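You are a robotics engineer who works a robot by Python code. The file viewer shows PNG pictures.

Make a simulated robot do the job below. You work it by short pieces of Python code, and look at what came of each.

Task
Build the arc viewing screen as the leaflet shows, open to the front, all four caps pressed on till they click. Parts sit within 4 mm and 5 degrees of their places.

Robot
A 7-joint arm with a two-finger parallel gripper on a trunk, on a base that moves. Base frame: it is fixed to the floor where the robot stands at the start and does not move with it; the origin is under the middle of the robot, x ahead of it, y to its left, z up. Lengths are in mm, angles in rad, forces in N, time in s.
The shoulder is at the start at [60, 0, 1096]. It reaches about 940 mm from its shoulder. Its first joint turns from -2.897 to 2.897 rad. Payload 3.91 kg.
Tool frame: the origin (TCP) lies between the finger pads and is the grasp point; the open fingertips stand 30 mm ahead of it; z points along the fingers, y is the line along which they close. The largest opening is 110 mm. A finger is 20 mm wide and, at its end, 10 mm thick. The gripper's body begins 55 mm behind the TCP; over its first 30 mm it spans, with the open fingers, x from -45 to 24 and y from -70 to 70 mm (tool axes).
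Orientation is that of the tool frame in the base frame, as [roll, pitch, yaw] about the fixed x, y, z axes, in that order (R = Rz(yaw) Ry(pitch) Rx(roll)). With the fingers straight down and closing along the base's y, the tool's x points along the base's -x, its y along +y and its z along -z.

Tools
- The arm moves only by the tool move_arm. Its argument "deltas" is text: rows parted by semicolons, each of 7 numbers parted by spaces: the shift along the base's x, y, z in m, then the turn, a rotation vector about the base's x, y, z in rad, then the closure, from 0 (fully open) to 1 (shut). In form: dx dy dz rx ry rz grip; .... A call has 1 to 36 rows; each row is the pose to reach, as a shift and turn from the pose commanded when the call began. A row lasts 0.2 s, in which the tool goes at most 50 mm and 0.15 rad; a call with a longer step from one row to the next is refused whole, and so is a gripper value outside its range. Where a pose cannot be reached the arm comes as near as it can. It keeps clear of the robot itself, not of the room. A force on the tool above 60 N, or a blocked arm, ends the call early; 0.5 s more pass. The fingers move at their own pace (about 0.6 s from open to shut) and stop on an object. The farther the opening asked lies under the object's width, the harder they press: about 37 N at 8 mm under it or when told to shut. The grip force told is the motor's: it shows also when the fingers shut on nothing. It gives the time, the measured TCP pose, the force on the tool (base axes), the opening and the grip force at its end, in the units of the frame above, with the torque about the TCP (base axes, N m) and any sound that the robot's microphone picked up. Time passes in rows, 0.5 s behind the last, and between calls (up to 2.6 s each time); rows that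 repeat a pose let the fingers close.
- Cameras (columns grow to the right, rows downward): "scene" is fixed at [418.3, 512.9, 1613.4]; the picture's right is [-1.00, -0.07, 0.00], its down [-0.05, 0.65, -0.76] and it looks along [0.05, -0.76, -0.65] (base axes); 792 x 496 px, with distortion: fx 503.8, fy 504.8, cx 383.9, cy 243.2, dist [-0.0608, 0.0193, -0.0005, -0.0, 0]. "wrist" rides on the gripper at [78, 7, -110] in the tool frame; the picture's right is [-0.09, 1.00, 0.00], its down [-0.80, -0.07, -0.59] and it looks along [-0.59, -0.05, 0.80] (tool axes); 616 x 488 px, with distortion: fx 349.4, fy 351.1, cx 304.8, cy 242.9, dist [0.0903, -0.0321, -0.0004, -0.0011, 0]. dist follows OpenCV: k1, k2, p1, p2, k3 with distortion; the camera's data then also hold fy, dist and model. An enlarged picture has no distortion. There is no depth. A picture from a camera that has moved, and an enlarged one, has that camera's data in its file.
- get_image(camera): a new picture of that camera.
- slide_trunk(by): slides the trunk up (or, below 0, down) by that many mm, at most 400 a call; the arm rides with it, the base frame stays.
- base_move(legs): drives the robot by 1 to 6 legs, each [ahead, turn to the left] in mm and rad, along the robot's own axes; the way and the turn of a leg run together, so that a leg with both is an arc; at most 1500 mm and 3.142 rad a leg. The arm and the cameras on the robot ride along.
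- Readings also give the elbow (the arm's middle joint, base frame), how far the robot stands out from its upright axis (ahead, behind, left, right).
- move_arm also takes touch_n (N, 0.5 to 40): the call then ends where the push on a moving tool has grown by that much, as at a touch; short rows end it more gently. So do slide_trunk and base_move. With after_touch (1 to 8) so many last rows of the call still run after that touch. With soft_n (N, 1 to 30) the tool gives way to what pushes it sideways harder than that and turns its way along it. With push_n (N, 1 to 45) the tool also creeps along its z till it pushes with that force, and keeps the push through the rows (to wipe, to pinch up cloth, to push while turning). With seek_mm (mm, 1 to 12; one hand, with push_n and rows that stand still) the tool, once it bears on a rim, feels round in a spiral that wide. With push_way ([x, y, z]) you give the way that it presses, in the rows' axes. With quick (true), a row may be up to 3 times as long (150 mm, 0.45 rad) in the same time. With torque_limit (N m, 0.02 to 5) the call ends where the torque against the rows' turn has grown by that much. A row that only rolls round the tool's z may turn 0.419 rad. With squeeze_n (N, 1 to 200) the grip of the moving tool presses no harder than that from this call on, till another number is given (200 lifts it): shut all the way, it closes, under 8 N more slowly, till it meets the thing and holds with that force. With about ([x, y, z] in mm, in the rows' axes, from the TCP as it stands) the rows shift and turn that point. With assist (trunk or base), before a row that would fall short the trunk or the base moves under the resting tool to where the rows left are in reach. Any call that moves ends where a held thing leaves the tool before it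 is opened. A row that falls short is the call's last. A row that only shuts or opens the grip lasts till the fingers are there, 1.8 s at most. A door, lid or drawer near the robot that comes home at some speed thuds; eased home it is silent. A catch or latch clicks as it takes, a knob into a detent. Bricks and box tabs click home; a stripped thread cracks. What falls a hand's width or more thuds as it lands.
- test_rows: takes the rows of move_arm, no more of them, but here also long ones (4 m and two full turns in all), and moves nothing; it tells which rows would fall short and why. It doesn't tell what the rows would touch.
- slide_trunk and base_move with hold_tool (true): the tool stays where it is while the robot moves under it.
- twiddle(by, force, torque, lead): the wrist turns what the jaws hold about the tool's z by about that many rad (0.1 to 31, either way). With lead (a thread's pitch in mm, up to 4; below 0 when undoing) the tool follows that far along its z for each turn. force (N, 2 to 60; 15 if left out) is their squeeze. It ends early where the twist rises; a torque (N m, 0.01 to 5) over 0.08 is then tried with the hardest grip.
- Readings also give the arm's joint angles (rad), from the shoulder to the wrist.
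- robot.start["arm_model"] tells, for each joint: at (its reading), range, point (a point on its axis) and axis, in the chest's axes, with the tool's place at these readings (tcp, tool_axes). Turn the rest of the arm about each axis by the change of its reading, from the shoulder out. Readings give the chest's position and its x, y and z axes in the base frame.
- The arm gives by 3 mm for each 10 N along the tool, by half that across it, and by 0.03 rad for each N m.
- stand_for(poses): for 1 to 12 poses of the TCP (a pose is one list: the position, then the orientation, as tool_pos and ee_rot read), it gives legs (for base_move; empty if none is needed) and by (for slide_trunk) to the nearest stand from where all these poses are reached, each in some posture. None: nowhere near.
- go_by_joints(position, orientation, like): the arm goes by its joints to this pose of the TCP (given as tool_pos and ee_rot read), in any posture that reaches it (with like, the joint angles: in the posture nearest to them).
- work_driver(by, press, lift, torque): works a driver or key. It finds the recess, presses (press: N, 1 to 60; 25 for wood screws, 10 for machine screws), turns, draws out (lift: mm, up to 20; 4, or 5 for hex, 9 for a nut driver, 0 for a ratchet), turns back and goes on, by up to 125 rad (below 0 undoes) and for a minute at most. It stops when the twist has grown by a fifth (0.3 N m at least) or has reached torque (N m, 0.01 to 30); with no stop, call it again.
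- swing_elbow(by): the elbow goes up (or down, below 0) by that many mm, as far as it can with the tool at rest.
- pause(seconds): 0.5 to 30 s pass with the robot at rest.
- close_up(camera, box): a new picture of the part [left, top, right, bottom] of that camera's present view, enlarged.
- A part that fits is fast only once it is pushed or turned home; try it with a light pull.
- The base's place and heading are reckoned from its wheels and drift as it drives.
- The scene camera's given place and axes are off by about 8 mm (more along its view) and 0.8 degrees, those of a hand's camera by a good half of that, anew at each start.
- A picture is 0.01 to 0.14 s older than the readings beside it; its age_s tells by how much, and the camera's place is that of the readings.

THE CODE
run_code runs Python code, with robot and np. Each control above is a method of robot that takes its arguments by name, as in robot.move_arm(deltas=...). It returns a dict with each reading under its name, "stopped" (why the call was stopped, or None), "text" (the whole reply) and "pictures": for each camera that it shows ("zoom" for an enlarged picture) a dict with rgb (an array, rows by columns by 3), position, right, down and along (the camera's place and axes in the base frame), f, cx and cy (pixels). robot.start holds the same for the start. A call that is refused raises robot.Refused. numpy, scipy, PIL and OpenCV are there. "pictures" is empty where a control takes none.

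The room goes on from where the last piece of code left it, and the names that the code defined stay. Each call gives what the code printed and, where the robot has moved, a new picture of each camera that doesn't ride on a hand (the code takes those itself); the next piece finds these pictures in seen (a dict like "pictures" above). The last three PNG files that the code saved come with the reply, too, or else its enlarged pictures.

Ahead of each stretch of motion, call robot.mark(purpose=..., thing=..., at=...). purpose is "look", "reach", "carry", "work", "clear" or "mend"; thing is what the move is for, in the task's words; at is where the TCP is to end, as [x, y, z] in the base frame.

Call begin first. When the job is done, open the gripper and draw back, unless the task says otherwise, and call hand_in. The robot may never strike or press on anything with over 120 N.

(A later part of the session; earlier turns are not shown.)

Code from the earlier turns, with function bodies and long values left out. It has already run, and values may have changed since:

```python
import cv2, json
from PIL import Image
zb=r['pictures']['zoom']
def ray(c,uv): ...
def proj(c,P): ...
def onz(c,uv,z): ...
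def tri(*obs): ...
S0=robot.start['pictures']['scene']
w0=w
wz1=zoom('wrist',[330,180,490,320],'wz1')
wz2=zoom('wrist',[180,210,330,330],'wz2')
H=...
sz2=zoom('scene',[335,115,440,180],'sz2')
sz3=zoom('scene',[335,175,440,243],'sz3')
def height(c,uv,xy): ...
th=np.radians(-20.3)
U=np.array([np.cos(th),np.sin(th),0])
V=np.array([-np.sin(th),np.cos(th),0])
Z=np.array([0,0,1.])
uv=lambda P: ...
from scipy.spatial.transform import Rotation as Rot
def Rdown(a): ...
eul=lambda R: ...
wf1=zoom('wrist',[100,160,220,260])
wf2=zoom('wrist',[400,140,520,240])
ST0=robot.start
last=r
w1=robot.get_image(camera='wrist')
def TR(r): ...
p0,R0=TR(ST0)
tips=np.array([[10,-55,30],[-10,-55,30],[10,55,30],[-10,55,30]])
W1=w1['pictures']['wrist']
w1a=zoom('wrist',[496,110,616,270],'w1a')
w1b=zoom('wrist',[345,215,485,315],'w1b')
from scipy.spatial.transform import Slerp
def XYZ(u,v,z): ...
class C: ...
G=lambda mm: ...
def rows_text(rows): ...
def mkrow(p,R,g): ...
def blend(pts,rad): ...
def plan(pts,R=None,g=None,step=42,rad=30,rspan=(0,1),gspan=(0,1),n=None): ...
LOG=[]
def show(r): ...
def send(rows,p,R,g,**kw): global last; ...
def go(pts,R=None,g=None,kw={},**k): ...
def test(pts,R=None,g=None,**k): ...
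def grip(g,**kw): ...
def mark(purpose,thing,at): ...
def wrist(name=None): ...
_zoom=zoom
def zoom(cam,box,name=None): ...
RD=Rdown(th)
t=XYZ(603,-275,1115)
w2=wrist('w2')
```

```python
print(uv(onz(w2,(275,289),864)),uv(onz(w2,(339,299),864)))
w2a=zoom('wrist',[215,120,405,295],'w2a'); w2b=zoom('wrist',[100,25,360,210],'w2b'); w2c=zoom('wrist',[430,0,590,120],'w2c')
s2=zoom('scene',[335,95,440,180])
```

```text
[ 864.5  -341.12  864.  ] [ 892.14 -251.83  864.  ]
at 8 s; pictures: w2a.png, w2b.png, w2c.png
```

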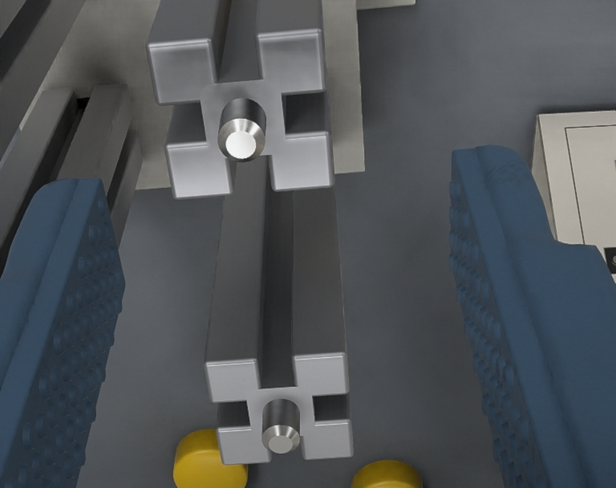

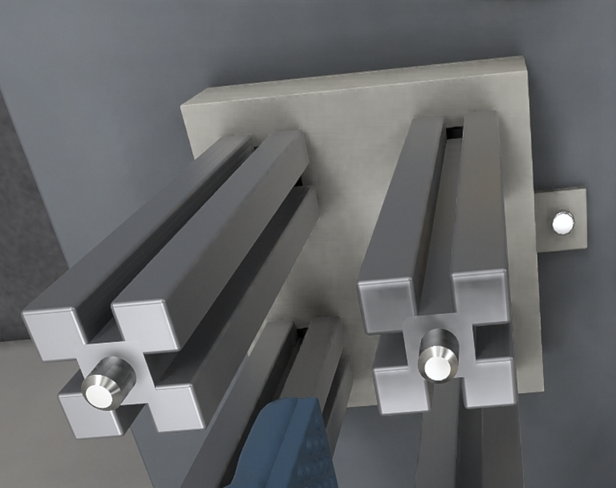

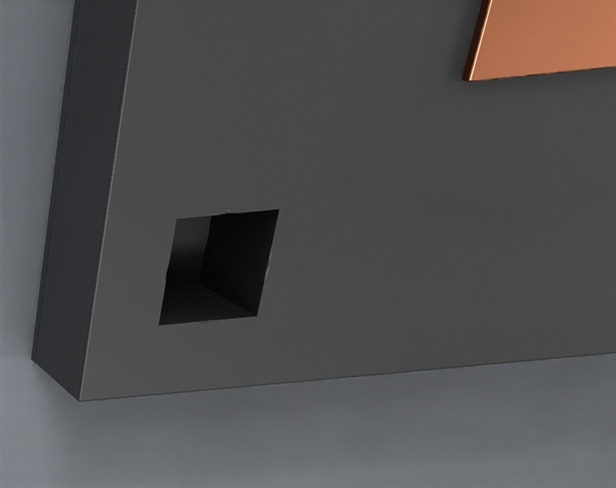

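```python
from scipy.optimize import least_squares
PAR={} # name:(init,sigma or None)
def par(n,v,s=None): PAR[n]=[np.atleast_1d(np.array(v,float)),None if s is None else np.atleast_1d(np.array(s,float))]
par('he_t',[0,0,0],4);par('he_r',[0,0,0],0.008);par('sc_t',[0,0,0],15);par('sc_r',[0,0,0],0.02);par('odo',[0,0,0],[10,10,0.02])
par('zt',847);par('base',[537,-8,0,884]);par('bdim',[96,136,71,111,10.5]);par('cu',[0,0,43,75,887]);par('rack',[640,-315,0,882,60,60])
par('pw',15);par('pz',1044);par('pinh',12);par('fing',[0,0,0],[0.4,3,0.6])
for n,c in dict(NL=(603,-281),FL=(673,-281),NR=(603,-351),FR=(673,-351)).items(): par('p'+n,[c[0],c[1],0],[30,30,0.03])
def rot2(a,x,y): return np.cos(a)*x-np.sin(a)*y, np.sin(a)*x+np.cos(a)*y
HS=dict(A=(1,-1),B=(-1,-1),C=(1,1),D=(-1,1))
def point(q,n):
    k=n[0]
    if k in('top','bot','hole','cu'):
        b=q['base'];d=q['bdim'];z=b[3]
        if k=='hole': x=HS[n[1]][0]*d[2]+n[2]*d[4]; y=HS[n[1]][1]*d[3]+n[3]*d[4]
        elif k=='cu': c=q['cu']; x=c[0]+n[1]*c[2]; y=c[1]+n[2]*c[3]; z=c[4]
        else: x=n[1]*d[0];y=n[2]*d[1]; z=b[3] if k=='top' else q['zt'][0]
        x,y=rot2(b[2],x,y); return XYZ(b[0]+x,b[1]+y,z)
    if k in('rt','rb'):
        b=q['rack'];x,y=rot2(b[2],n[1]*b[4],n[2]*b[5]); return XYZ(b[0]+x,b[1]+y,b[3] if k=='rt' else q['zt'][0])
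    if k=='post':
        b=q['p'+n[1]];x,y=rot2(b[2],n[2]*q['pw'][0],n[3]*q['pw'][0]); return XYZ(b[0]+x,b[1]+y,q['pz'][0] if len(n[1])==2 else q['pz2'][0])
    if k=='pin':
        b=q['p'+n[1]]; return XYZ(b[0],b[1],(q['pz'][0] if len(n[1])==2 else q['pz2'][0])+q['pinh'][0])
    if k=='free': return XYZ(*q[n[1]])
OBS=[] # (cam, view, name, uv, sigma)
CAMT=np.array([77.9,7.6,-109.9]); CAMR=Rot.from_matrix(np.array([[-0.0877,0.9962,-0.0004],[-0.8012,-0.0708,-0.5942],[-0.592,-0.0518,0.8043]]).T)
def fix(c,view,q):
    c=dict(c); M=np.c_[c['right'],c['down'],c['along']]; p=np.array(c['position'],float)
    if view=='S': p=p+q['sc_t']; M=Rot.from_rotvec(q['sc_r']).as_matrix()@M
    else:
        if view=='T': p=CAMT; M=CAMR.as_matrix()
        p=p+M@q['he_t']; M=M@Rot.from_rotvec(q['he_r']).as_matrix()
        if 'v'+view in q: e=q['v'+view]; p=p+e[:3]; M=Rot.from_rotvec(e[3:]).as_matrix()@M
        if view=='0': Rz=Rot.from_rotvec([0,0,q['odo'][2]]).as_matrix(); p=Rz@p+np.r_[q['odo'][:2],0]; M=Rz@M
    c['position']=p;c['right'],c['down'],c['along']=M.T; return c
def add(c,view,names,uvs,s=1.5):
    if view not in 'ST' and 'v'+view not in PAR: par('v'+view,np.zeros(6),[.3,.3,.3,.0015,.0015,.0015])
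    OBS.append((c,view,[n for n,u in zip(names,uvs) if u is not None],np.array([u for u in uvs if u is not None],float),s))
SO=[(1,-1),(-1,-1),(-1,1),(1,1)]; WO=[(-1,-1),(-1,1),(1,1),(1,-1)]
N=lambda pre,O: [tuple(pre)+o for o in O]
for k in 'ABCD': add(zb,'S',N(('hole',k),SO),H[k])
add(zb,'S',N(('top',),SO),H['top']); add(zb,'S',N(('cu',),SO),[(402,104),(533,144),(431,310),(289,262)]); add(zb,'S',[('bot',-1,1)],[(467,481)])
add(wz1,'0',N(('hole','B'),WO)+N(('hole','A'),WO)+[('top',-1,-1),('top',1,-1),('bot',-1,-1),('bot',1,-1),('cu',-1,-1),('cu',1,-1)],[(278,143),(326,154),(306,195),(258,184),(149,392),(190,400),(176,430),(134,422),(259,103),(93,436),(242,58),(86,384),(357,243),(272,386)])
add(w1a,'1',N(('hole','B'),WO)+N(('hole','A'),WO)+[('top',-1,-1),('bot',-1,-1),('cu',1,-1)],[(549,97),(605,93),(585,144),(528,149),(433,398),(478,394),(464,429),None,(521,62),(467,32),(571,354)])
add(w2c,'2',N(('hole','A'),WO)+[('top',1,-1),('bot',1,-1),('cu',1,-1)],[(177,219),(280,209),(257,316),(159,325),(79,401),(32,359),(469,80)])
add(sz3,'S',[('rt',1,1),('rt',-1,1),('rt',-1,-1),('rb',1,1),('rb',-1,1),('rb',-1,-1)],[(140,209),(472,300),(610,110),(143,295),(471,386),(605,197)],2)
add(wz2,'0',[('rt',-1,-1),('rt',-1,1),('rb',-1,-1),('rb',-1,1)],[(135,169),(461,236),(155,111),(463,176)])
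add(w1b,'1',[('rt',-1,-1),('rt',1,-1),('rb',-1,-1)],[(142,144),(135,407),(125,81)])
add(w2b,'2',[('rt',-1,-1),('rt',-1,1),('rt',1,1),('rb',-1,1),('rb',-1,-1)]+N(('post','NR'),WO)+[('pin','NR')],[(180,105),(527,70),(544,391),(523,56),(207,88),(21,311),(165,299),(206,428),(76,439),(98,396)])
add(w2a,'2',N(('post','NL'),WO)+[('pin','NL')]+N(('post','FL'),WO)+[('pin','FL')],[(148,43),(324,28),(334,186),(174,199),(241,144),(206,361),(346,352),(353,457),(221,464),(281,444)])
for k,v in dict(NL=[(374,268),(467,290),(506,243),(441,224)],FL=[(164,219),(254,239),(296,195),(230,178)],NR=[(465,165),(556,184),(593,143),(530,126)],FR=[(263,121),(350,139),(390,99),(326,82)]).items():
    add(sz2,'S',N(('post',k),[(1,1),(-1,1),(-1,-1)])+[('pin',k)],v,2)
add(wf1,'T',[(10,-1,110.1),(-10,-1,110.1)],[(335,144),(401,327)],4); add(wf2,'T',[(10,1,110.1),(-10,1,110.1)],[(191,135),(163,333)],4)
add(w2a,'T',[(10,-1,51.3),(-10,-1,51.3),(10,1,51.3),(-10,1,51.3)],[(101,179),(126,283),(452,150),(449,258)],3)
def pj(c,P):
    if c.get('dist') is not None: return proj(c,P)
    P=np.atleast_2d(P)-c['position']; z=P@c['along']; return np.c_[P@c['right']/z*c['f']+c['cx'],P@c['down']/z*c['f']+c['cy']]
Q={}
def solve(verbose=True):
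    global Q
    names=list(PAR); sz=[len(PAR[n][0]) for n in names]; ix=np.r_[0,np.cumsum(sz)]
    un=lambda x:{n:x[ix[i]:ix[i+1]] for i,n in enumerate(names)}
    def ob(q,o):
        c,view,ns,us,s=o
        P=np.array([[n[0]+q['fing'][0],n[1]*(n[2]/2+q['fing'][1]),30+q['fing'][2]] for n in ns]) if view=='T' else np.array([point(q,n) for n in ns])
        return (pj(fix(c,view,q),P)-us)
    def res(x):
        q=un(x); out=[(ob(q,o)/o[4]).ravel() for o in OBS]
        out+=[(q[n]-PAR[n][0])/PAR[n][1] for n in names if PAR[n][1] is not None]
        return np.concatenate(out)
    x0=np.concatenate([Q.get(n,PAR[n][0]) for n in names])
    s=least_squares(res,x0,x_scale='jac',loss='soft_l1',f_scale=2); Q=un(s.x)
    sd=un(np.sqrt(np.diag(np.linalg.pinv(s.jac.T@s.jac))))
    if verbose:
        for n in names:
            if not n.startswith('v') or verbose==2: print(n,np.round(Q[n],4).tolist(),'+-',np.round(sd[n],3).tolist())
        print([(o[1],round(float(np.sqrt((ob(Q,o)**2).mean())),1)) for o in OBS])
solve(2)
```

```text
he_t [1.3592, -2.0921, 4.8183] +- [0.446, 0.612, 1.436]
he_r [-0.006, -0.0011, -0.0027] +- [0.002, 0.002, 0.002]
sc_t [-2.6658, -5.4427, -7.9299] +- [3.9, 3.85, 3.241]
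sc_r [-0.0117, 0.0044, 0.0] +- [0.003, 0.003, 0.003]
odo [-0.844, 1.9344, 0.0025] +- [1.568, 1.63, 0.003]
zt [861.3704] +- [1.832]
base [530.8948, -16.509, 0.003, 896.5004] +- [1.206, 1.337, 0.003, 1.8]
bdim [94.6335, 135.1008, 69.9667, 110.1942, 10.1966] +- [0.34, 0.609, 0.24, 0.509, 0.081]
cu [-2.5555, -0.0549, 42.1607, 69.9249, 899.0899] +- [0.329, 0.413, 0.303, 0.568, 1.854]
rack [631.484, -316.4007, 0.0028, 896.7719, 59.8116, 59.6723] +- [1.162, 0.757, 0.003, 1.763, 0.287, 0.211]
pw [14.7159] +- [0.094]
pz [1056.9463] +- [1.613]
pinh [10.2226] +- [0.272]
fing [0.0047, 1.0897, -0.1154] +- [0.398, 0.433, 0.599]
pNL [597.2333, -281.791, -0.0033] +- [0.969, 0.412, 0.007]
pFL [665.0608, -281.8032, -0.0089] +- [1.177, 0.504, 0.009]
pNR [597.4301, -349.8246, -0.0008] +- [0.992, 0.568, 0.008]
pFR [665.3864, -349.86, 0.0011] +- [1.239, 0.988, 0.02]
v0 [-0.0008, 0.0017, 0.1053, -0.0001, -0.0012, 0.0] +- [0.3, 0.3, 0.298, 0.001, 0.001, 0.001]
v1 [-0.0309, 0.0673, -0.1169, 0.0006, 0.002, 0.0001] +- [0.299, 0.298, 0.299, 0.001, 0.001, 0.001]
v2 [0.0352, -0.0679, 0.0141, -0.0006, -0.0006, 0.0005] +- [0.299, 0.297, 0.29, 0.001, 0.001, 0.001]
[('S', 0.7), ('S', 0.6), ('S', 1.0), ('S', 1.0), ('S', 0.7), ('S', 0.3), ('S', 0.6), ('0', 0.6), ('1', 0.8), ('2', 0.3), ('S', 0.9), ('0', 0.4), ('1', 0.4), ('2', 0.6), ('2', 0.7), ('S', 0.5), ('S', 0.9), ('S', 1.1), ('S', 0.9), ('T', 2.9), ('T', 3.0), ('T', 2.7)]
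at 8 s; pictures: none, as the robot has not moved
```

```python
C.p=C.p+XYZ(-0.5,-0.4,-0.2)
t=XYZ(597.2,-281.8,1033); mark('reach','post',t)
r=go([XYZ(597.2,-281.8,1092),t],RD,G(42),gspan=(0,0.4),rad=15)
w3=wrist('w3'); w3a=zoom('wrist',[215,180,405,330],'w3a'); s3=zoom('scene',[340,100,445,180],'s3')
```

```text
t 9.0 uvz [ 595.94 -280.25 1032.1 ] cmd [ 597.2 -281.8 1033. ] rot(deg,uvz) [-0.09 -0.06 -0.02] F [-0.05 -0.44  0.6 ] T [-0.02  0.   -0.03] gap 41.7 gf 0.0 stopped None
    joint angles: [-1.7, -0.595, -1.97, 2.0, -0.663, 0.998, 0.049]
    joints allow a turn about the tool's z of: [3.316, -3.491]
at 9 s; pictures: scene, w3.png, w3a.png, s3.png
```

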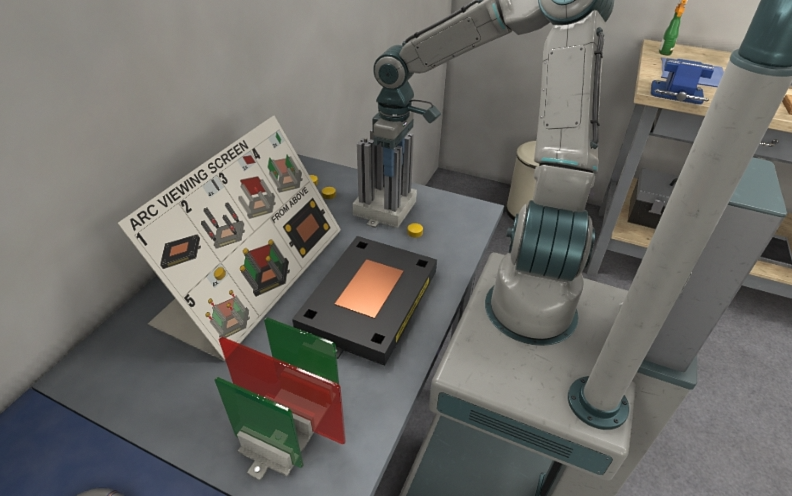

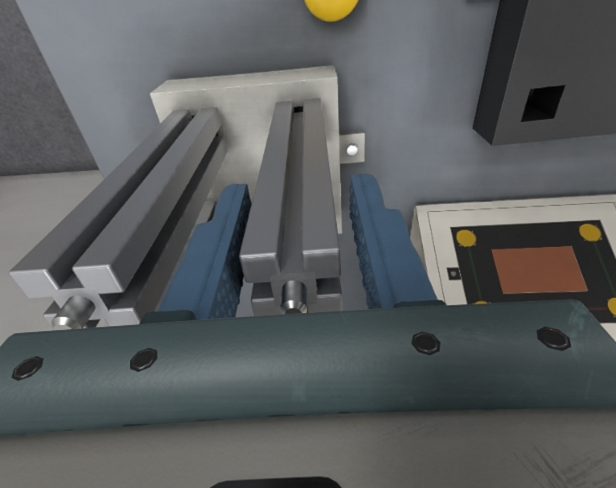

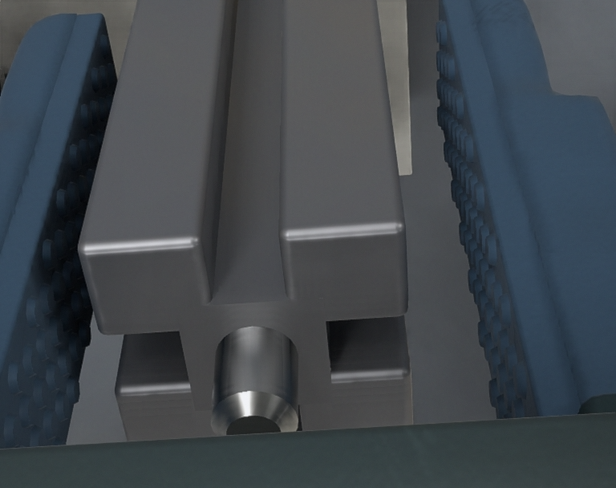

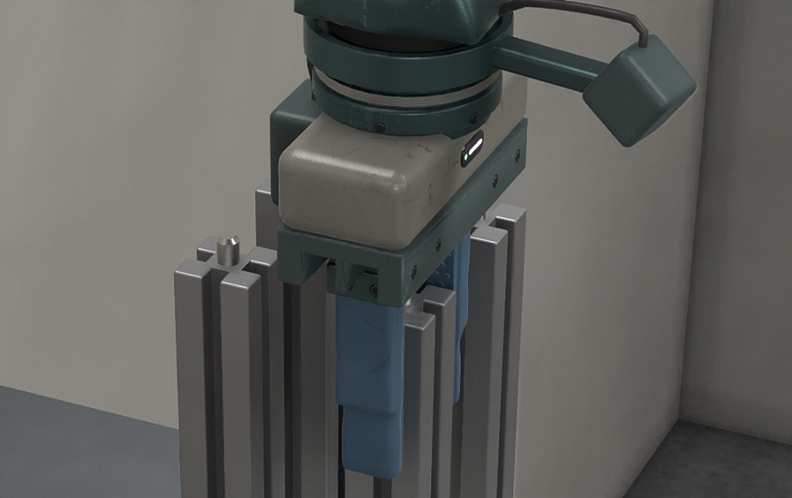

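```python
w3b=zoom('wrist',[140,40,380,200],'w3b'); w3c=zoom('wrist',[460,40,616,160],'w3c'); w3d=zoom('wrist',[0,220,160,340],'w3d')
def camtool(c):
    # tool pose implied by the camera data of a picture
    M=Rot.from_matrix(np.c_[c['right'],c['down'],c['along']]); R=M*CAMR.inv(); return np.array(c['position'])-R.apply(CAMT),R
for c in (w2,w2a,w2b,w3,w3a,w3b,w3c):
    p,R=camtool(c); print(uv(p),np.degrees(uv((R*RD.inv()).as_rotvec())),uv(TR(c['r'])[0]))
```

```text
[ 602.68 -275.44 1113.94] [-0.13  0.2  -0.14] [ 602.22 -275.59 1114.7 ]
[ 602.68 -275.44 1113.94] [-0.13  0.2  -0.14] [ 602.22 -275.59 1114.7 ]
[ 602.68 -275.44 1113.94] [-0.13  0.2  -0.14] [ 602.22 -275.59 1114.7 ]
[ 596.04 -280.89 1032.79] [-0.11  0.09 -0.03] [ 595.94 -280.25 1032.1 ]
[ 596.04 -280.89 1032.79] [-0.11  0.09 -0.03] [ 595.94 -280.25 1032.1 ]
[ 596.04 -280.89 1032.79] [-0.11  0.09 -0.03] [ 595.94 -280.25 1032.1 ]
[ 596.04 -280.89 1032.79] [-0.11  0.09 -0.03] [ 595.94 -280.25 1032.1 ]
at 9 s; pictures: w3b.png, w3c.png, w3d.png
```

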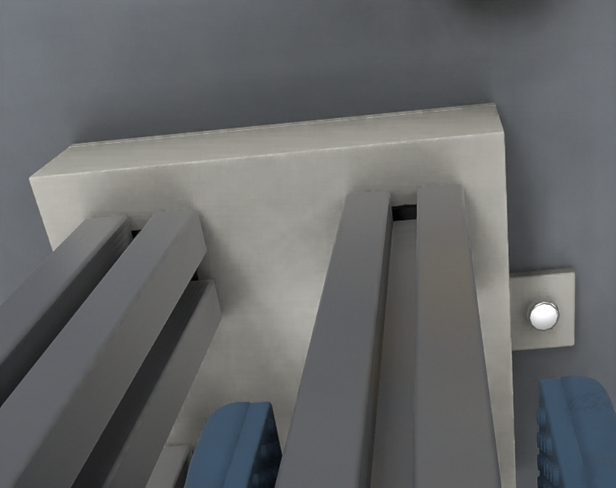

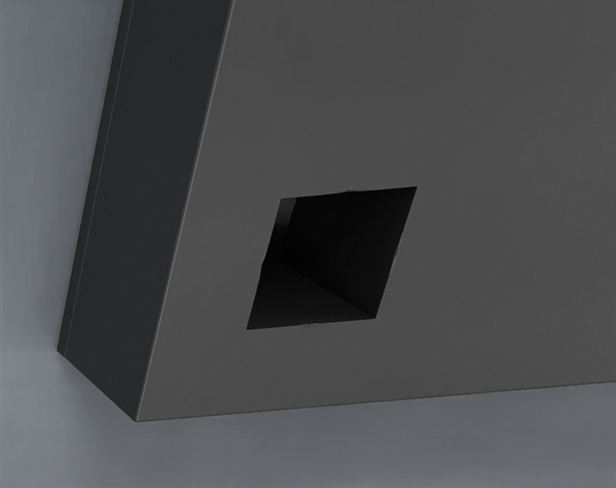

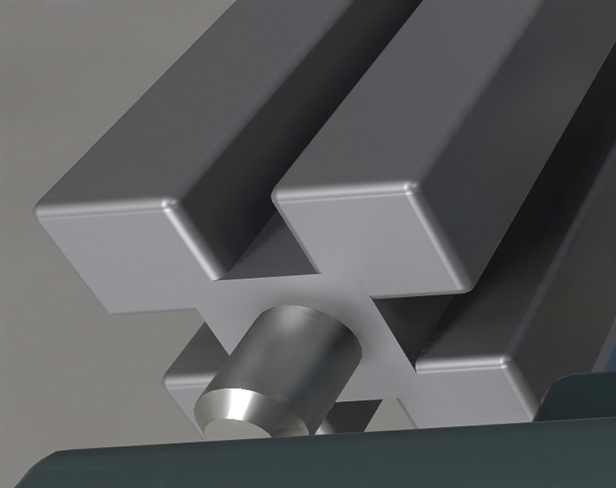

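```python
add(w3a,'3',[('post','NL',-1,-1),('post','NL',-1,1)],[(79,249),(406,229)],3)
add(w3d,'3',[('post','NR',-1,-1),('post','NR',-1,1)],[(31,211),(416,187)],3)
add(w3b,'3',[('rt',-1,-1),('rt',-1,1),('rb',-1,1),('rb',-1,-1)],[(29,178),(504,131),(495,104),(73,144)])
add(w3c,'3',N(('hole','A'),WO)+[('top',1,-1),('bot',1,-1)],[(281,198),(417,186),(376,318),(246,330),(136,421),(57,350)])
solve(2)
```

```text
he_t [1.4058, -2.1511, 4.8256] +- [0.385, 0.593, 1.435]
he_r [-0.0064, -0.0014, -0.0027] +- [0.002, 0.002, 0.002]
sc_t [-3.9852, -7.86, -7.5543] +- [3.634, 3.06, 3.024]
sc_r [-0.0108, 0.004, 0.001] +- [0.002, 0.002, 0.003]
odo [-0.7041, 1.6362, 0.0029] +- [1.501, 1.576, 0.003]
zt [862.1125] +- [1.571]
base [530.6375, -17.2963, 0.0035, 897.3716] +- [1.083, 0.954, 0.003, 1.549]
bdim [94.4555, 134.7787, 69.8658, 109.9501, 10.1963] +- [0.268, 0.517, 0.199, 0.443, 0.061]
cu [-2.5188, -0.0738, 42.1147, 69.7464, 899.9111] +- [0.327, 0.412, 0.293, 0.543, 1.627]
rack [631.2972, -316.4718, 0.003, 897.4788, 59.6981, 59.6261] +- [1.0, 0.524, 0.003, 1.537, 0.255, 0.168]
pw [14.667] +- [0.075]
pz [1057.5859] +- [1.426]
pinh [10.174] +- [0.265]
fing [0.0041, 1.0863, -0.1154] +- [0.398, 0.433, 0.599]
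pNL [596.9864, -281.8852, -0.0017] +- [0.881, 0.332, 0.006]
pFL [664.5791, -281.8109, -0.0086] +- [1.001, 0.415, 0.009]
pNR [597.1973, -349.628, -0.0016] +- [0.905, 0.462, 0.006]
pFR [664.9729, -349.6011, 0.0012] +- [1.097, 0.915, 0.02]
v0 [-0.0006, 0.0015, 0.0993, -0.0001, -0.0011, 0.0] +- [0.3, 0.3, 0.295, 0.001, 0.001, 0.001]
v1 [-0.0064, 0.0752, -0.108, 0.0007, 0.0016, 0.0002] +- [0.296, 0.297, 0.297, 0.001, 0.001, 0.001]
v2 [0.0032, -0.1874, 0.1261, -0.0005, -0.0002, 0.001] +- [0.248, 0.273, 0.258, 0.001, 0.001, 0.001]
v3 [0.008, 0.1064, -0.1142, -0.0002, -0.0001, -0.0006] +- [0.25, 0.266, 0.266, 0.001, 0.001, 0.001]
[('S', 0.7), ('S', 0.6), ('S', 1.0), ('S', 1.0), ('S', 0.7), ('S', 0.4), ('S', 0.7), ('0', 0.7), ('1', 0.8), ('2', 0.2), ('S', 0.9), ('0', 0.5), ('1', 0.4), ('2', 0.6), ('2', 0.7), ('S', 0.5), ('S', 1.0), ('S', 1.1), ('S', 0.9), ('T', 2.9), ('T', 3.0), ('T', 2.7), ('3', 1.3), ('3', 0.4), ('3', 0.6), ('3', 0.5)]
at 9 s; pictures: none, as the robot has not moved
```

```python
t=C.p+XYZ(0.6,-1.0,0)
r=send([mkrow(t,RD,G(36)),mkrow(t,RD,1.0)],t,RD,1.0)
w4=wrist('w4')
```

```text
t 10.0 uvz [ 596.67 -283.08 1032.5 ] cmd [ 597.8 -282.8 1033. ] rot(deg,uvz) [-0.03  0.06 -0.02] F [-0.19 -0.07 -0.5 ] T [ 0.01 -0.01  0.03] gap 30.0 gf 37.4 stopped None
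    joint angles: [-1.7, -0.597, -1.97, 1.995, -0.663, 1.002, 0.047]
    joints allow a turn about the tool's z of: [3.316, -3.491]
at 10 s; pictures: scene, w4.png
```

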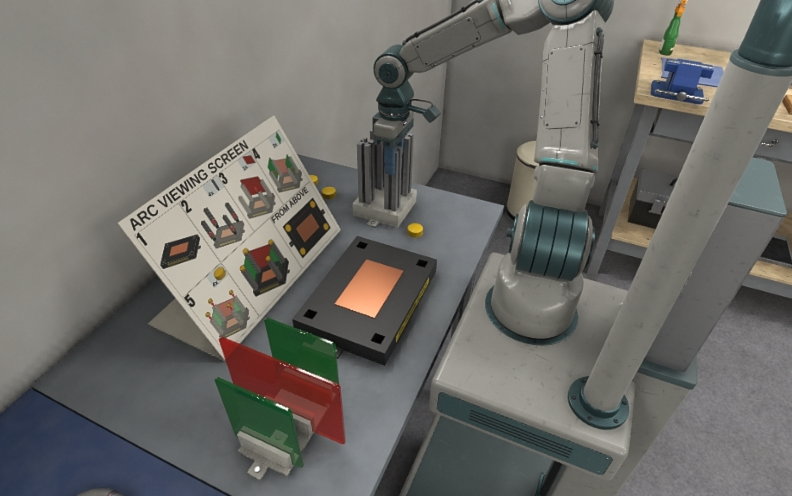

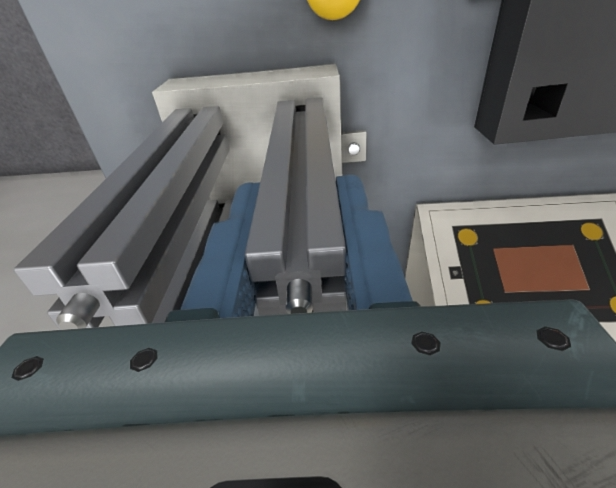

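```python
w4b=zoom('wrist',[250,70,370,165])
t=XYZ(600.8,92.9,1085); mark('carry','post',XYZ(600,93,1033))
r=go([C.p+Z*66,XYZ(600.8,60,1099),t],rad=22)
w5=wrist('w5'); w5a=zoom('wrist',[250,45,370,140],'w5a')
c=proj(fix(S0,'S',Q),XYZ(600,93,915))[0]; s5=zoom('scene',[c[0]-50,c[1]-32,c[0]+50,c[1]+32],'s5')
```

```text
t 13.4 uvz [ 601.29   93.84 1084.5 ] cmd [ 600.8   92.9 1085. ] rot(deg,uvz) [-0.09  0.06 -0.02] F [ 0.3   0.64 -1.8 ] T [-0.03  0.01 -0.01] gap 30.0 gf 37.1 stopped None
    joint angles: [-2.482, -0.386, -1.89, 2.037, -0.429, 1.023, 0.794]
    joints allow a turn about the tool's z of: [2.443, -4.538]
at 13 s; pictures: scene, w5.png, w5a.png, s5.png
```

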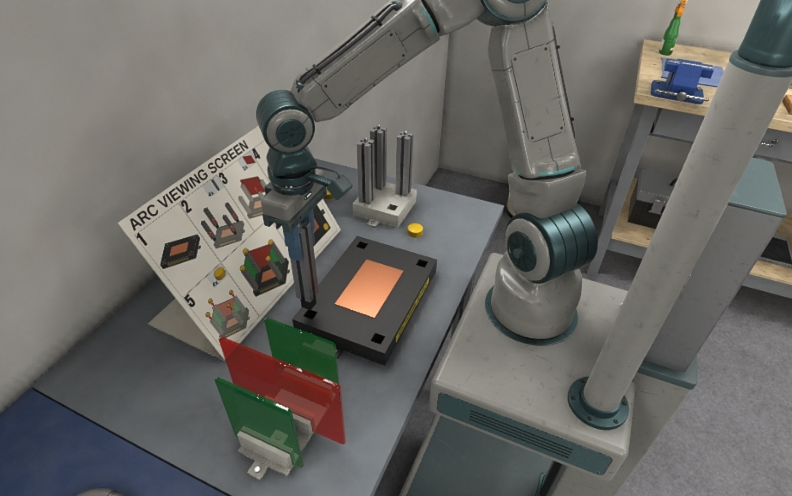

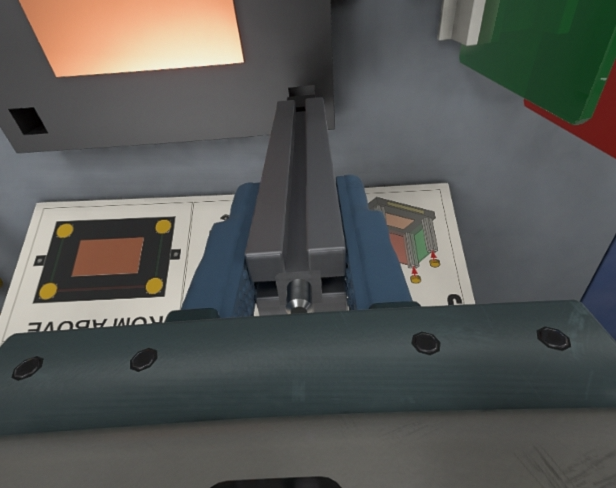

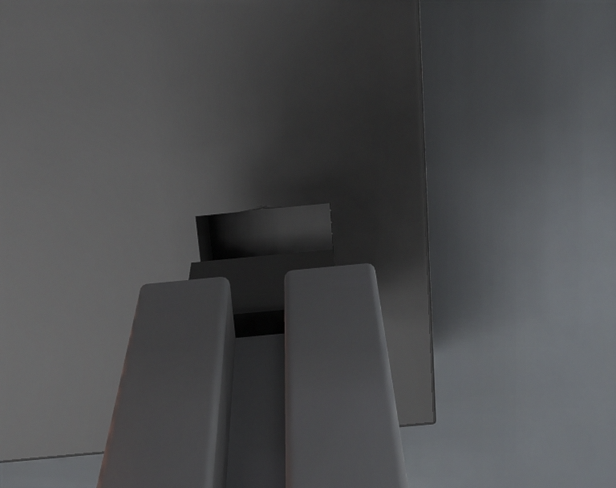

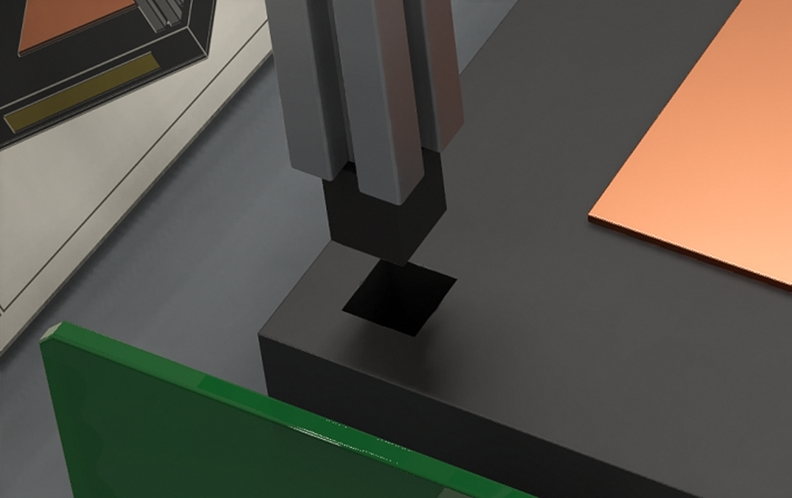

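```python
def enh(c,name,box=None,k=3,gam=0.55):
    a=c['rgb'].astype(float)
    if box: a=a[box[1]:box[3],box[0]:box[2]]
    a=cv2.GaussianBlur(a,(0,0),0.7)
    lo,hi=np.percentile(a,[0.5,99.5]); a=np.clip((a-lo)/(hi-lo),0,1)**gam*255
    if box: a=cv2.resize(a,None,fx=k,fy=k,interpolation=cv2.INTER_CUBIC)
    Image.fromarray(np.clip(a,0,255).astype('uint8')).save(name+'.png')
w5b=zoom('wrist',[0,0,260,170],'w5b'); w5c=zoom('wrist',[420,0,616,160],'w5c'); enh(w5a,'e',[170,180,370,340],4)
```

```text
at 13 s; pictures: w5b.png, w5c.png, e.png
```

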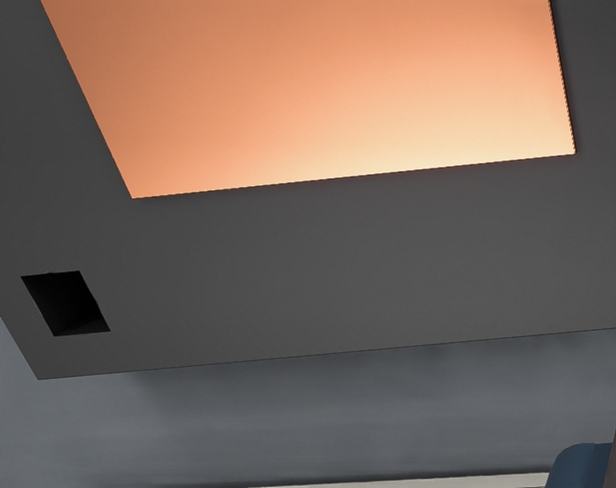

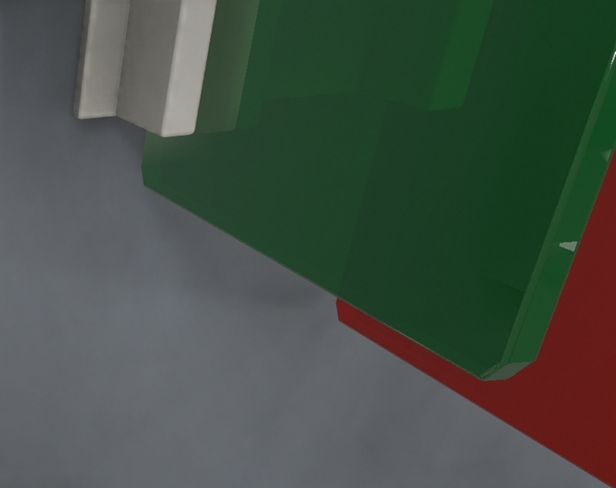

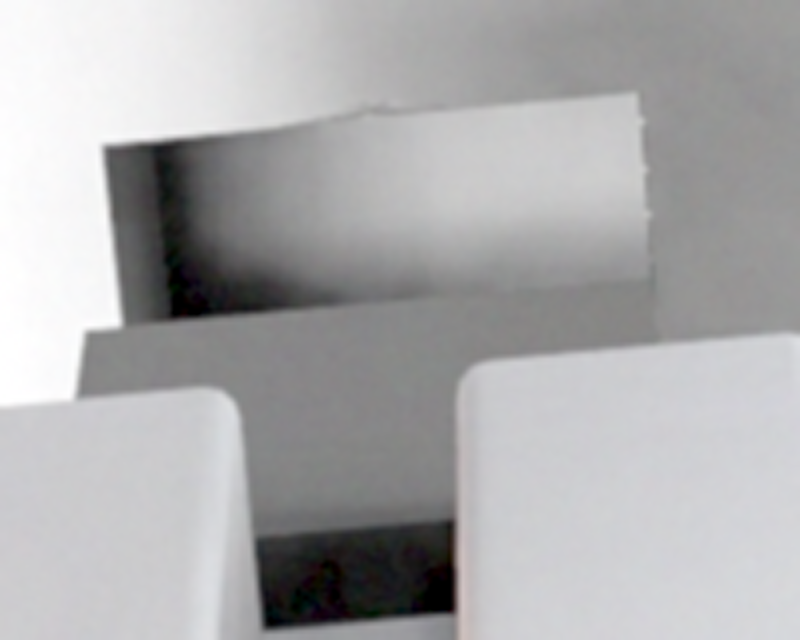

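```python
_point=point
def point(q,n):
    if n[0]=='ten':
        b=q[n[1]]; x,y=rot2(b[2],n[2]*q['tw'][0],n[3]*q['tw'][0]); return XYZ(b[0]+x,b[1]+y,b[3])
    return _point(q,n)
par('tw',10); par('ten5',[600,93,0,920])
add(w5b,'5',N(('hole','A'),WO)+[('top',1,-1),('cu',1,-1),('cu',1,1)],[(20,276),(79,270),(111,331),(53,336),(38,380),(133,198),(574,153)])
add(w5a,'5',[('hole','C',-1,-1),('hole','C',-1,1),('top',1,1),('ten','ten5',-1,-1),('ten','ten5',-1,1)],[(195.8,216.3),(329.5,203.2),(436,423),(191.3,262.7),(333,249.7)],1)
add(s5,'S',[('hole','C',1,1),('hole','C',-1,1),('hole','C',-1,-1),('top',1,1),('cu',1,1)]+N(('ten','ten5'),[(1,1),(-1,1),(-1,-1)]),[(342,310),(415,337),(457,280),(258,333),(589,214),(331,239),(405,266),(447,209)])
solve(2)
hole=lambda k: uv(point(Q,('hole',k,0,0)))
print([hole(k) for k in 'ABCD'],uv(camtool(w5)[0]))
```

```text
he_t [1.3905, -2.1289, 4.8357] +- [0.33, 0.586, 1.434]
he_r [-0.0062, -0.0012, -0.003] +- [0.002, 0.002, 0.001]
sc_t [-3.1073, -6.5498, -7.2213] +- [2.641, 1.542, 2.675]
sc_r [-0.011, 0.0045, 0.0004] +- [0.002, 0.002, 0.002]
odo [-0.6763, 2.0377, 0.0022] +- [1.361, 1.421, 0.002]
zt [861.7744] +- [1.45]
base [530.7355, -16.8757, 0.0029, 897.0835] +- [0.883, 0.49, 0.002, 1.418]
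bdim [94.571, 134.9445, 69.8979, 110.115, 10.1995] +- [0.208, 0.229, 0.16, 0.188, 0.047]
cu [-2.485, -0.1589, 42.1212, 69.671, 899.4609] +- [0.279, 0.198, 0.269, 0.252, 1.447]
rack [631.3709, -316.4138, 0.003, 897.197, 59.7389, 59.6656] +- [0.962, 0.481, 0.002, 1.45, 0.234, 0.146]
pw [14.6846] +- [0.068]
pz [1057.4026] +- [1.394]
pinh [10.1832] +- [0.264]
fing [0.004, 1.0836, -0.1155] +- [0.398, 0.432, 0.599]
pNL [597.1086, -281.8602, -0.0017] +- [0.855, 0.323, 0.006]
pFL [664.7777, -281.7792, -0.0087] +- [0.937, 0.369, 0.008]
pNR [597.3166, -349.6868, -0.0015] +- [0.878, 0.448, 0.006]
pFR [665.1592, -349.6791, 0.0011] +- [1.023, 0.869, 0.02]
v0 [-0.0006, 0.0018, 0.1207, -0.0002, -0.0013, 0.0] +- [0.3, 0.3, 0.296, 0.001, 0.001, 0.001]
v1 [-0.0332, 0.0743, -0.0762, 0.0009, 0.0017, 0.0001] +- [0.293, 0.294, 0.291, 0.001, 0.001, 0.001]
v2 [0.0313, -0.1733, 0.1473, -0.0003, -0.0004, 0.0009] +- [0.242, 0.267, 0.252, 0.001, 0.001, 0.001]
v3 [0.0241, 0.1401, -0.1732, -0.0, -0.0002, -0.0008] +- [0.244, 0.261, 0.25, 0.001, 0.001, 0.001]
tw [10.0166] +- [0.086]
ten5 [600.5235, 93.5989, 0.0005, 922.1032] +- [0.938, 0.482, 0.009, 1.495]
v5 [-0.0178, -0.0441, -0.0167, -0.0005, 0.0002, 0.0005] +- [0.29, 0.293, 0.283, 0.001, 0.001, 0.001]
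[('S', 0.7), ('S', 0.6), ('S', 1.0), ('S', 1.0), ('S', 0.8), ('S', 0.4), ('S', 0.7), ('0', 0.7), ('1', 0.8), ('2', 0.2), ('S', 0.9), ('0', 0.5), ('1', 0.3), ('2', 0.6), ('2', 0.7), ('S', 0.5), ('S', 1.0), ('S', 1.1), ('S', 0.9), ('T', 2.9), ('T', 3.0), ('T', 2.7), ('3', 1.4), ('3', 0.4), ('3', 0.6), ('3', 0.6), ('5', 0.5), ('5', 0.1), ('S', 0.4)]
[array([ 600.95, -126.79,  897.08]), array([ 461.16, -127.19,  897.08]), array([600.31,  93.44, 897.08]), array([460.52,  93.04, 897.08])] [ 599.69   94.16 1084.59]
at 13 s; pictures: none, as the robot has not moved
```

```python
t=C.p+XYZ(-0.2,0.0,-22.5)
r=go([t])
def views(k,name):
    global wa,sa
    wa=zoom('wrist',[250,55,355,138])
    c=proj(fix(S0,'S',Q),point(Q,('hole',k,0,0))+Z*8)[0]; sa=zoom('scene',[c[0]-50,c[1]-32,c[0]+50,c[1]+32])
    enh(wa,name+'w',[180,140,420,320],3); enh(sa,name+'s',[276,160,516,340],3)
    print('camtool',uv(camtool(wa)[0]))
views('C','v6')
```

```text
t 14.1 uvz [ 599.36   93.87 1062.6 ] cmd [ 600.6   92.9 1062.5] rot(deg,uvz) [-0.09  0.06 -0.02] F [-0.33 -0.55 -1.5 ] T [0.01 0.01 0.04] gap 30.0 gf 37.5 stopped None
    joint angles: [-2.524, -0.419, -1.934, 2.072, -0.478, 0.972, 0.834]
    joints allow a turn about the tool's z of: [2.443, -4.538]
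camtool [ 600.37   93.81 1061.72]
at 14 s; pictures: scene, v6w.png, v6s.png
```

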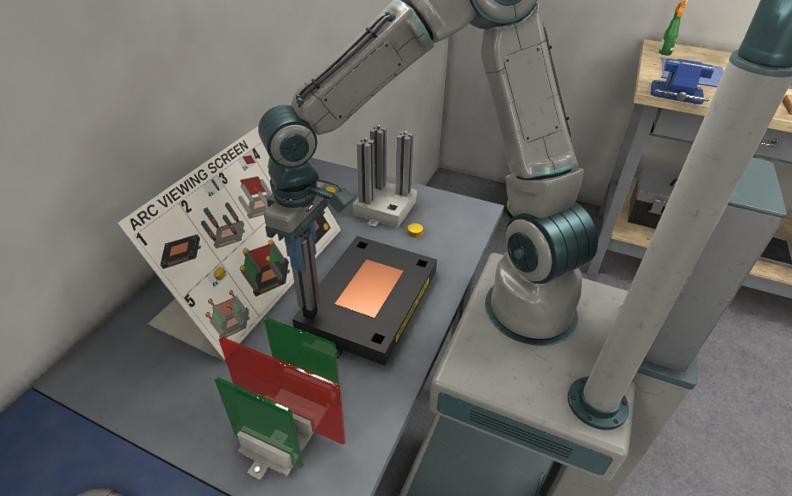

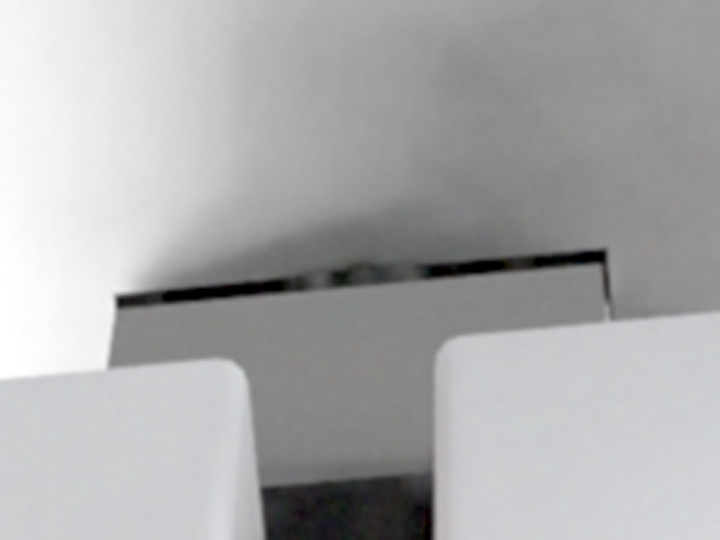

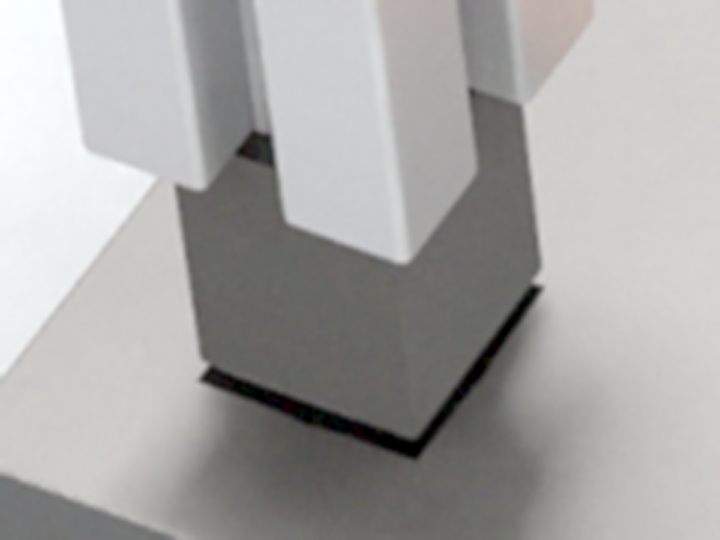

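```python
mark('work','post',XYZ(600,93.5,1033))
p_before=C.p.copy()
r=send([mkrow(C.p,C.R,1.0)]*3,C.p,C.R,1.0,push_n=25,seek_mm=3)
views('C','v7'); w7=wrist('w7')
```

```text
t 33.4 uvz [ 601.32   94.91 1032.7 ] cmd [ 600.6   92.9 1062.5] rot(deg,uvz) [-0.32  0.52 -0.13] F [-3.39 -2.64  7.  ] T [-0.31  0.39  0.1 ] gap 30.0 gf 36.8 stopped None
    mean force: [-0.46, -0.66, 5.24]
    joint angles: [-2.581, -0.496, -1.977, 2.093, -0.576, 0.937, 0.92]
    joints allow a turn about the tool's z of: [2.269, -4.538]
    the tool went since the first touch: [1.5, 0.3, 0.1]
camtool [ 602.02   95.95 1032.26]
at 33 s; pictures: scene, v7w.png, v7s.png, w7.png
```

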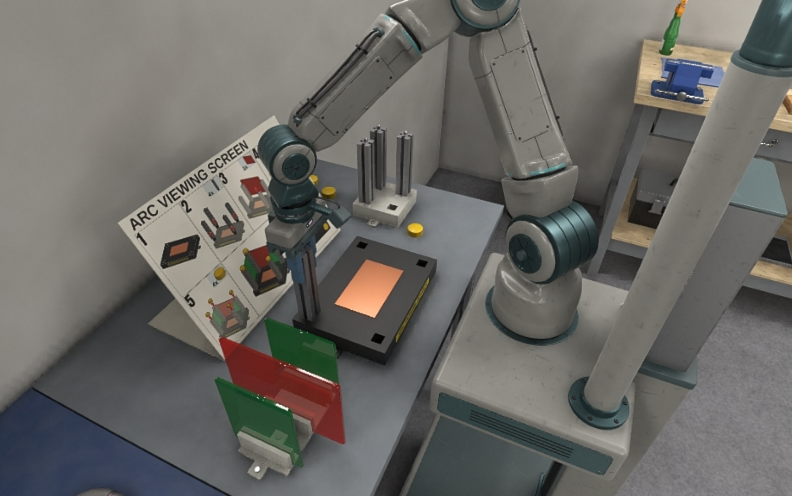

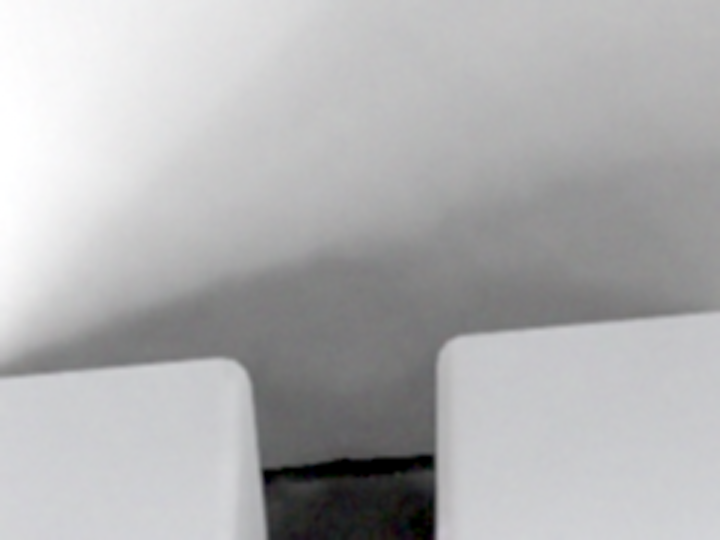

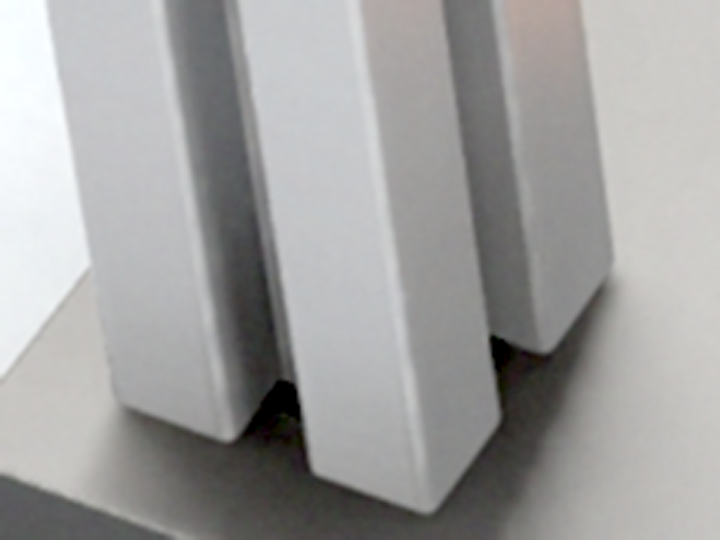

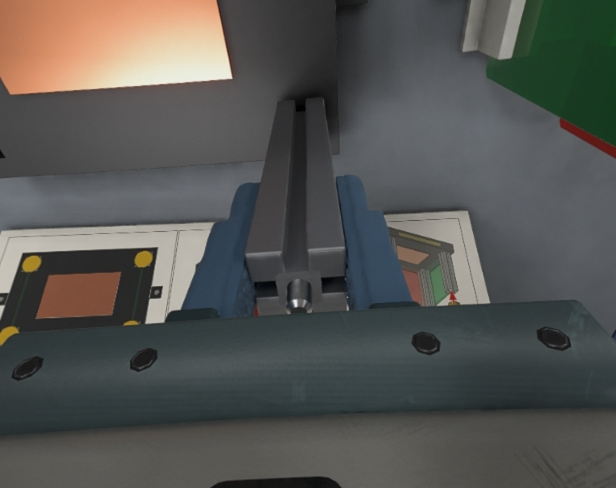

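```python
C.p=XYZ(602.4,95.4,1030.5)
t=C.p+XYZ(-2.0,-2.0,-4)
r=send([mkrow(C.p+XYZ(-2,-2,-1),C.R,1.0),mkrow(t,C.R,1.0)],t,C.R,1.0)
```

```text
t 34.0 uvz [ 599.97   93.67 1032.8 ] cmd [ 600.4   93.4 1026.5] rot(deg,uvz) [-0.03  0.23  0.1 ] F [-3.12 -2.22 18.9 ] T [-0.05  0.2   0.04] gap 30.0 gf 37.1 stopped None
    joint angles: [-2.573, -0.492, -1.972, 2.101, -0.578, 0.925, 0.92]
    joints allow a turn about the tool's z of: [2.269, -4.538]
at 34 s; pictures: scene
```

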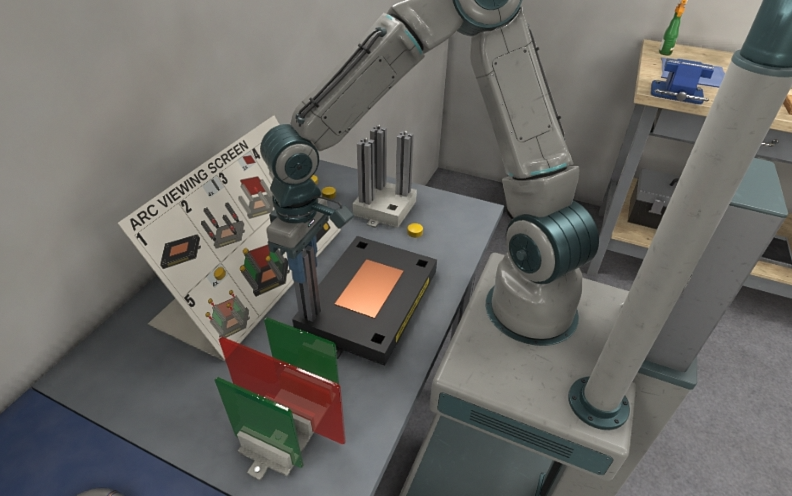

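```python
def pose_now():
    c=wrist(); p1,R1=camtool(c); p2,R2=TR(last); return (p1+p2)/2, Rot.concatenate([R1,R2]).mean()
def release(thing,zup,gap):
    t=C.p.copy(); t[2]=zup; mark('clear',thing,t)
    return send([mkrow(t,C.R,C.g),mkrow(t,C.R,G(gap))],t,C.R,G(gap))
release('post',1032.5,44)
assert last['finger_gap']>40
t=XYZ(665.4,-281.6,1033); mark('reach','post',t)
r=go([C.p+Z*80,XYZ(665.4,-281.6,1113),t],rad=24)
print(uv(pose_now()[0])); w8=wrist('w8')
```

```text
t 34.7 uvz [ 600.52   93.34 1032.5 ] cmd [ 600.4   93.4 1032.5] rot(deg,uvz) [-0.15  0.29 -0.02] F [-0.2   0.25  0.  ] T [-0.    0.03  0.  ] gap 43.9 gf 0.0 stopped None
    joint angles: [-2.567, -0.49, -1.969, 2.103, -0.576, 0.925, 0.916]
    joints allow a turn about the tool's z of: [2.269, -4.538]
t 38.7 uvz [ 666.17 -281.89 1033.  ] cmd [ 665.4 -281.6 1033. ] rot(deg,uvz) [-0.03  0.11  0.1 ] F [-0.35  0.94 -0.4 ] T [ 0.   -0.01 -0.01] gap 43.9 gf 0.2 stopped None
    joint angles: [-1.888, -0.745, -2.002, 1.785, -0.754, 1.122, 0.134]
    joints allow a turn about the tool's z of: [3.142, -3.491]
[ 666.51 -281.81 1032.92]
at 39 s; pictures: scene, w8.png
```

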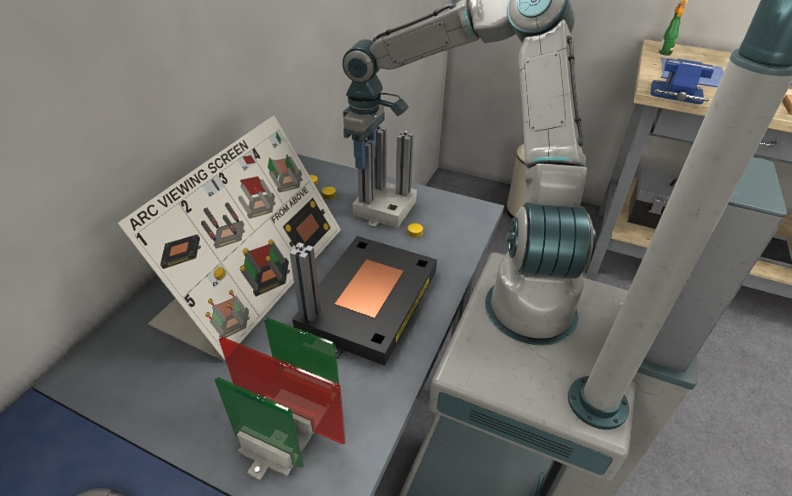

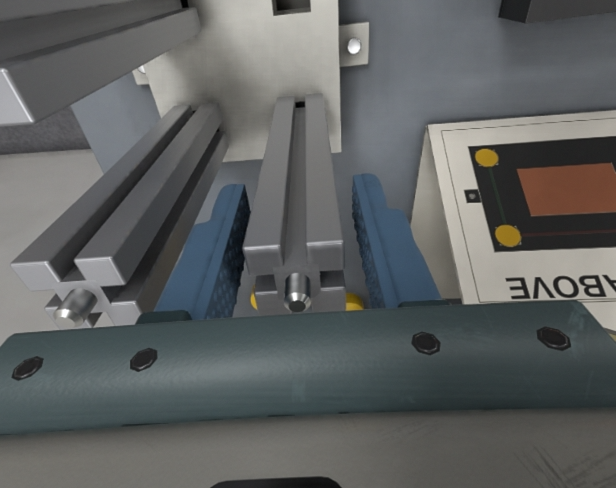

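```python
t=C.p+XYZ(-1.3,-0.2,0)
r=send([mkrow(t,RD,G(36)),mkrow(t,RD,1.0)],t,RD,1.0)
pg=uv(pose_now()[0]); print(pg)
assert 27<last['finger_gap']<32
t=XYZ(460.5,92.8,1063.5); mark('carry','post',XYZ(460.5,93,1033))
pts=[C.p+Z*62,XYZ(460.5,92.8,1095),t]
test(pts,rad=24)
r=go(pts,rad=24)
views('D','v9')
```

```text
t 39.4 uvz [ 665.3  -281.25 1031.9 ] cmd [ 664.1 -281.8 1033. ] rot(deg,uvz) [-0.21 -0.06  0.04] F [0.14 0.48 1.3 ] T [-0.01 -0.11 -0.02] gap 29.8 gf 36.7 stopped None
    joint angles: [-1.883, -0.744, -2.0, 1.791, -0.754, 1.119, 0.134]
    joints allow a turn about the tool's z of: [3.142, -3.491]
[ 665.48 -280.91 1032.45]
18 every row is in reach
t 43.5 uvz [ 462.95   93.41 1062.6 ] cmd [ 460.5   92.8 1063.5] rot(deg,uvz) [-0.21  0.   -0.07] F [-0.11  0.6  -1.3 ] T [0.01 0.01 0.  ] gap 29.9 gf 36.9 stopped None
    joint angles: [-1.515, -0.176, -0.876, 2.426, -0.183, 0.838, 0.761]
    joints allow a turn about the tool's z of: [2.269, -4.887]
camtool [ 461.68   93.88 1063.69]
at 43 s; pictures: scene, v9w.png, v9s.png
```

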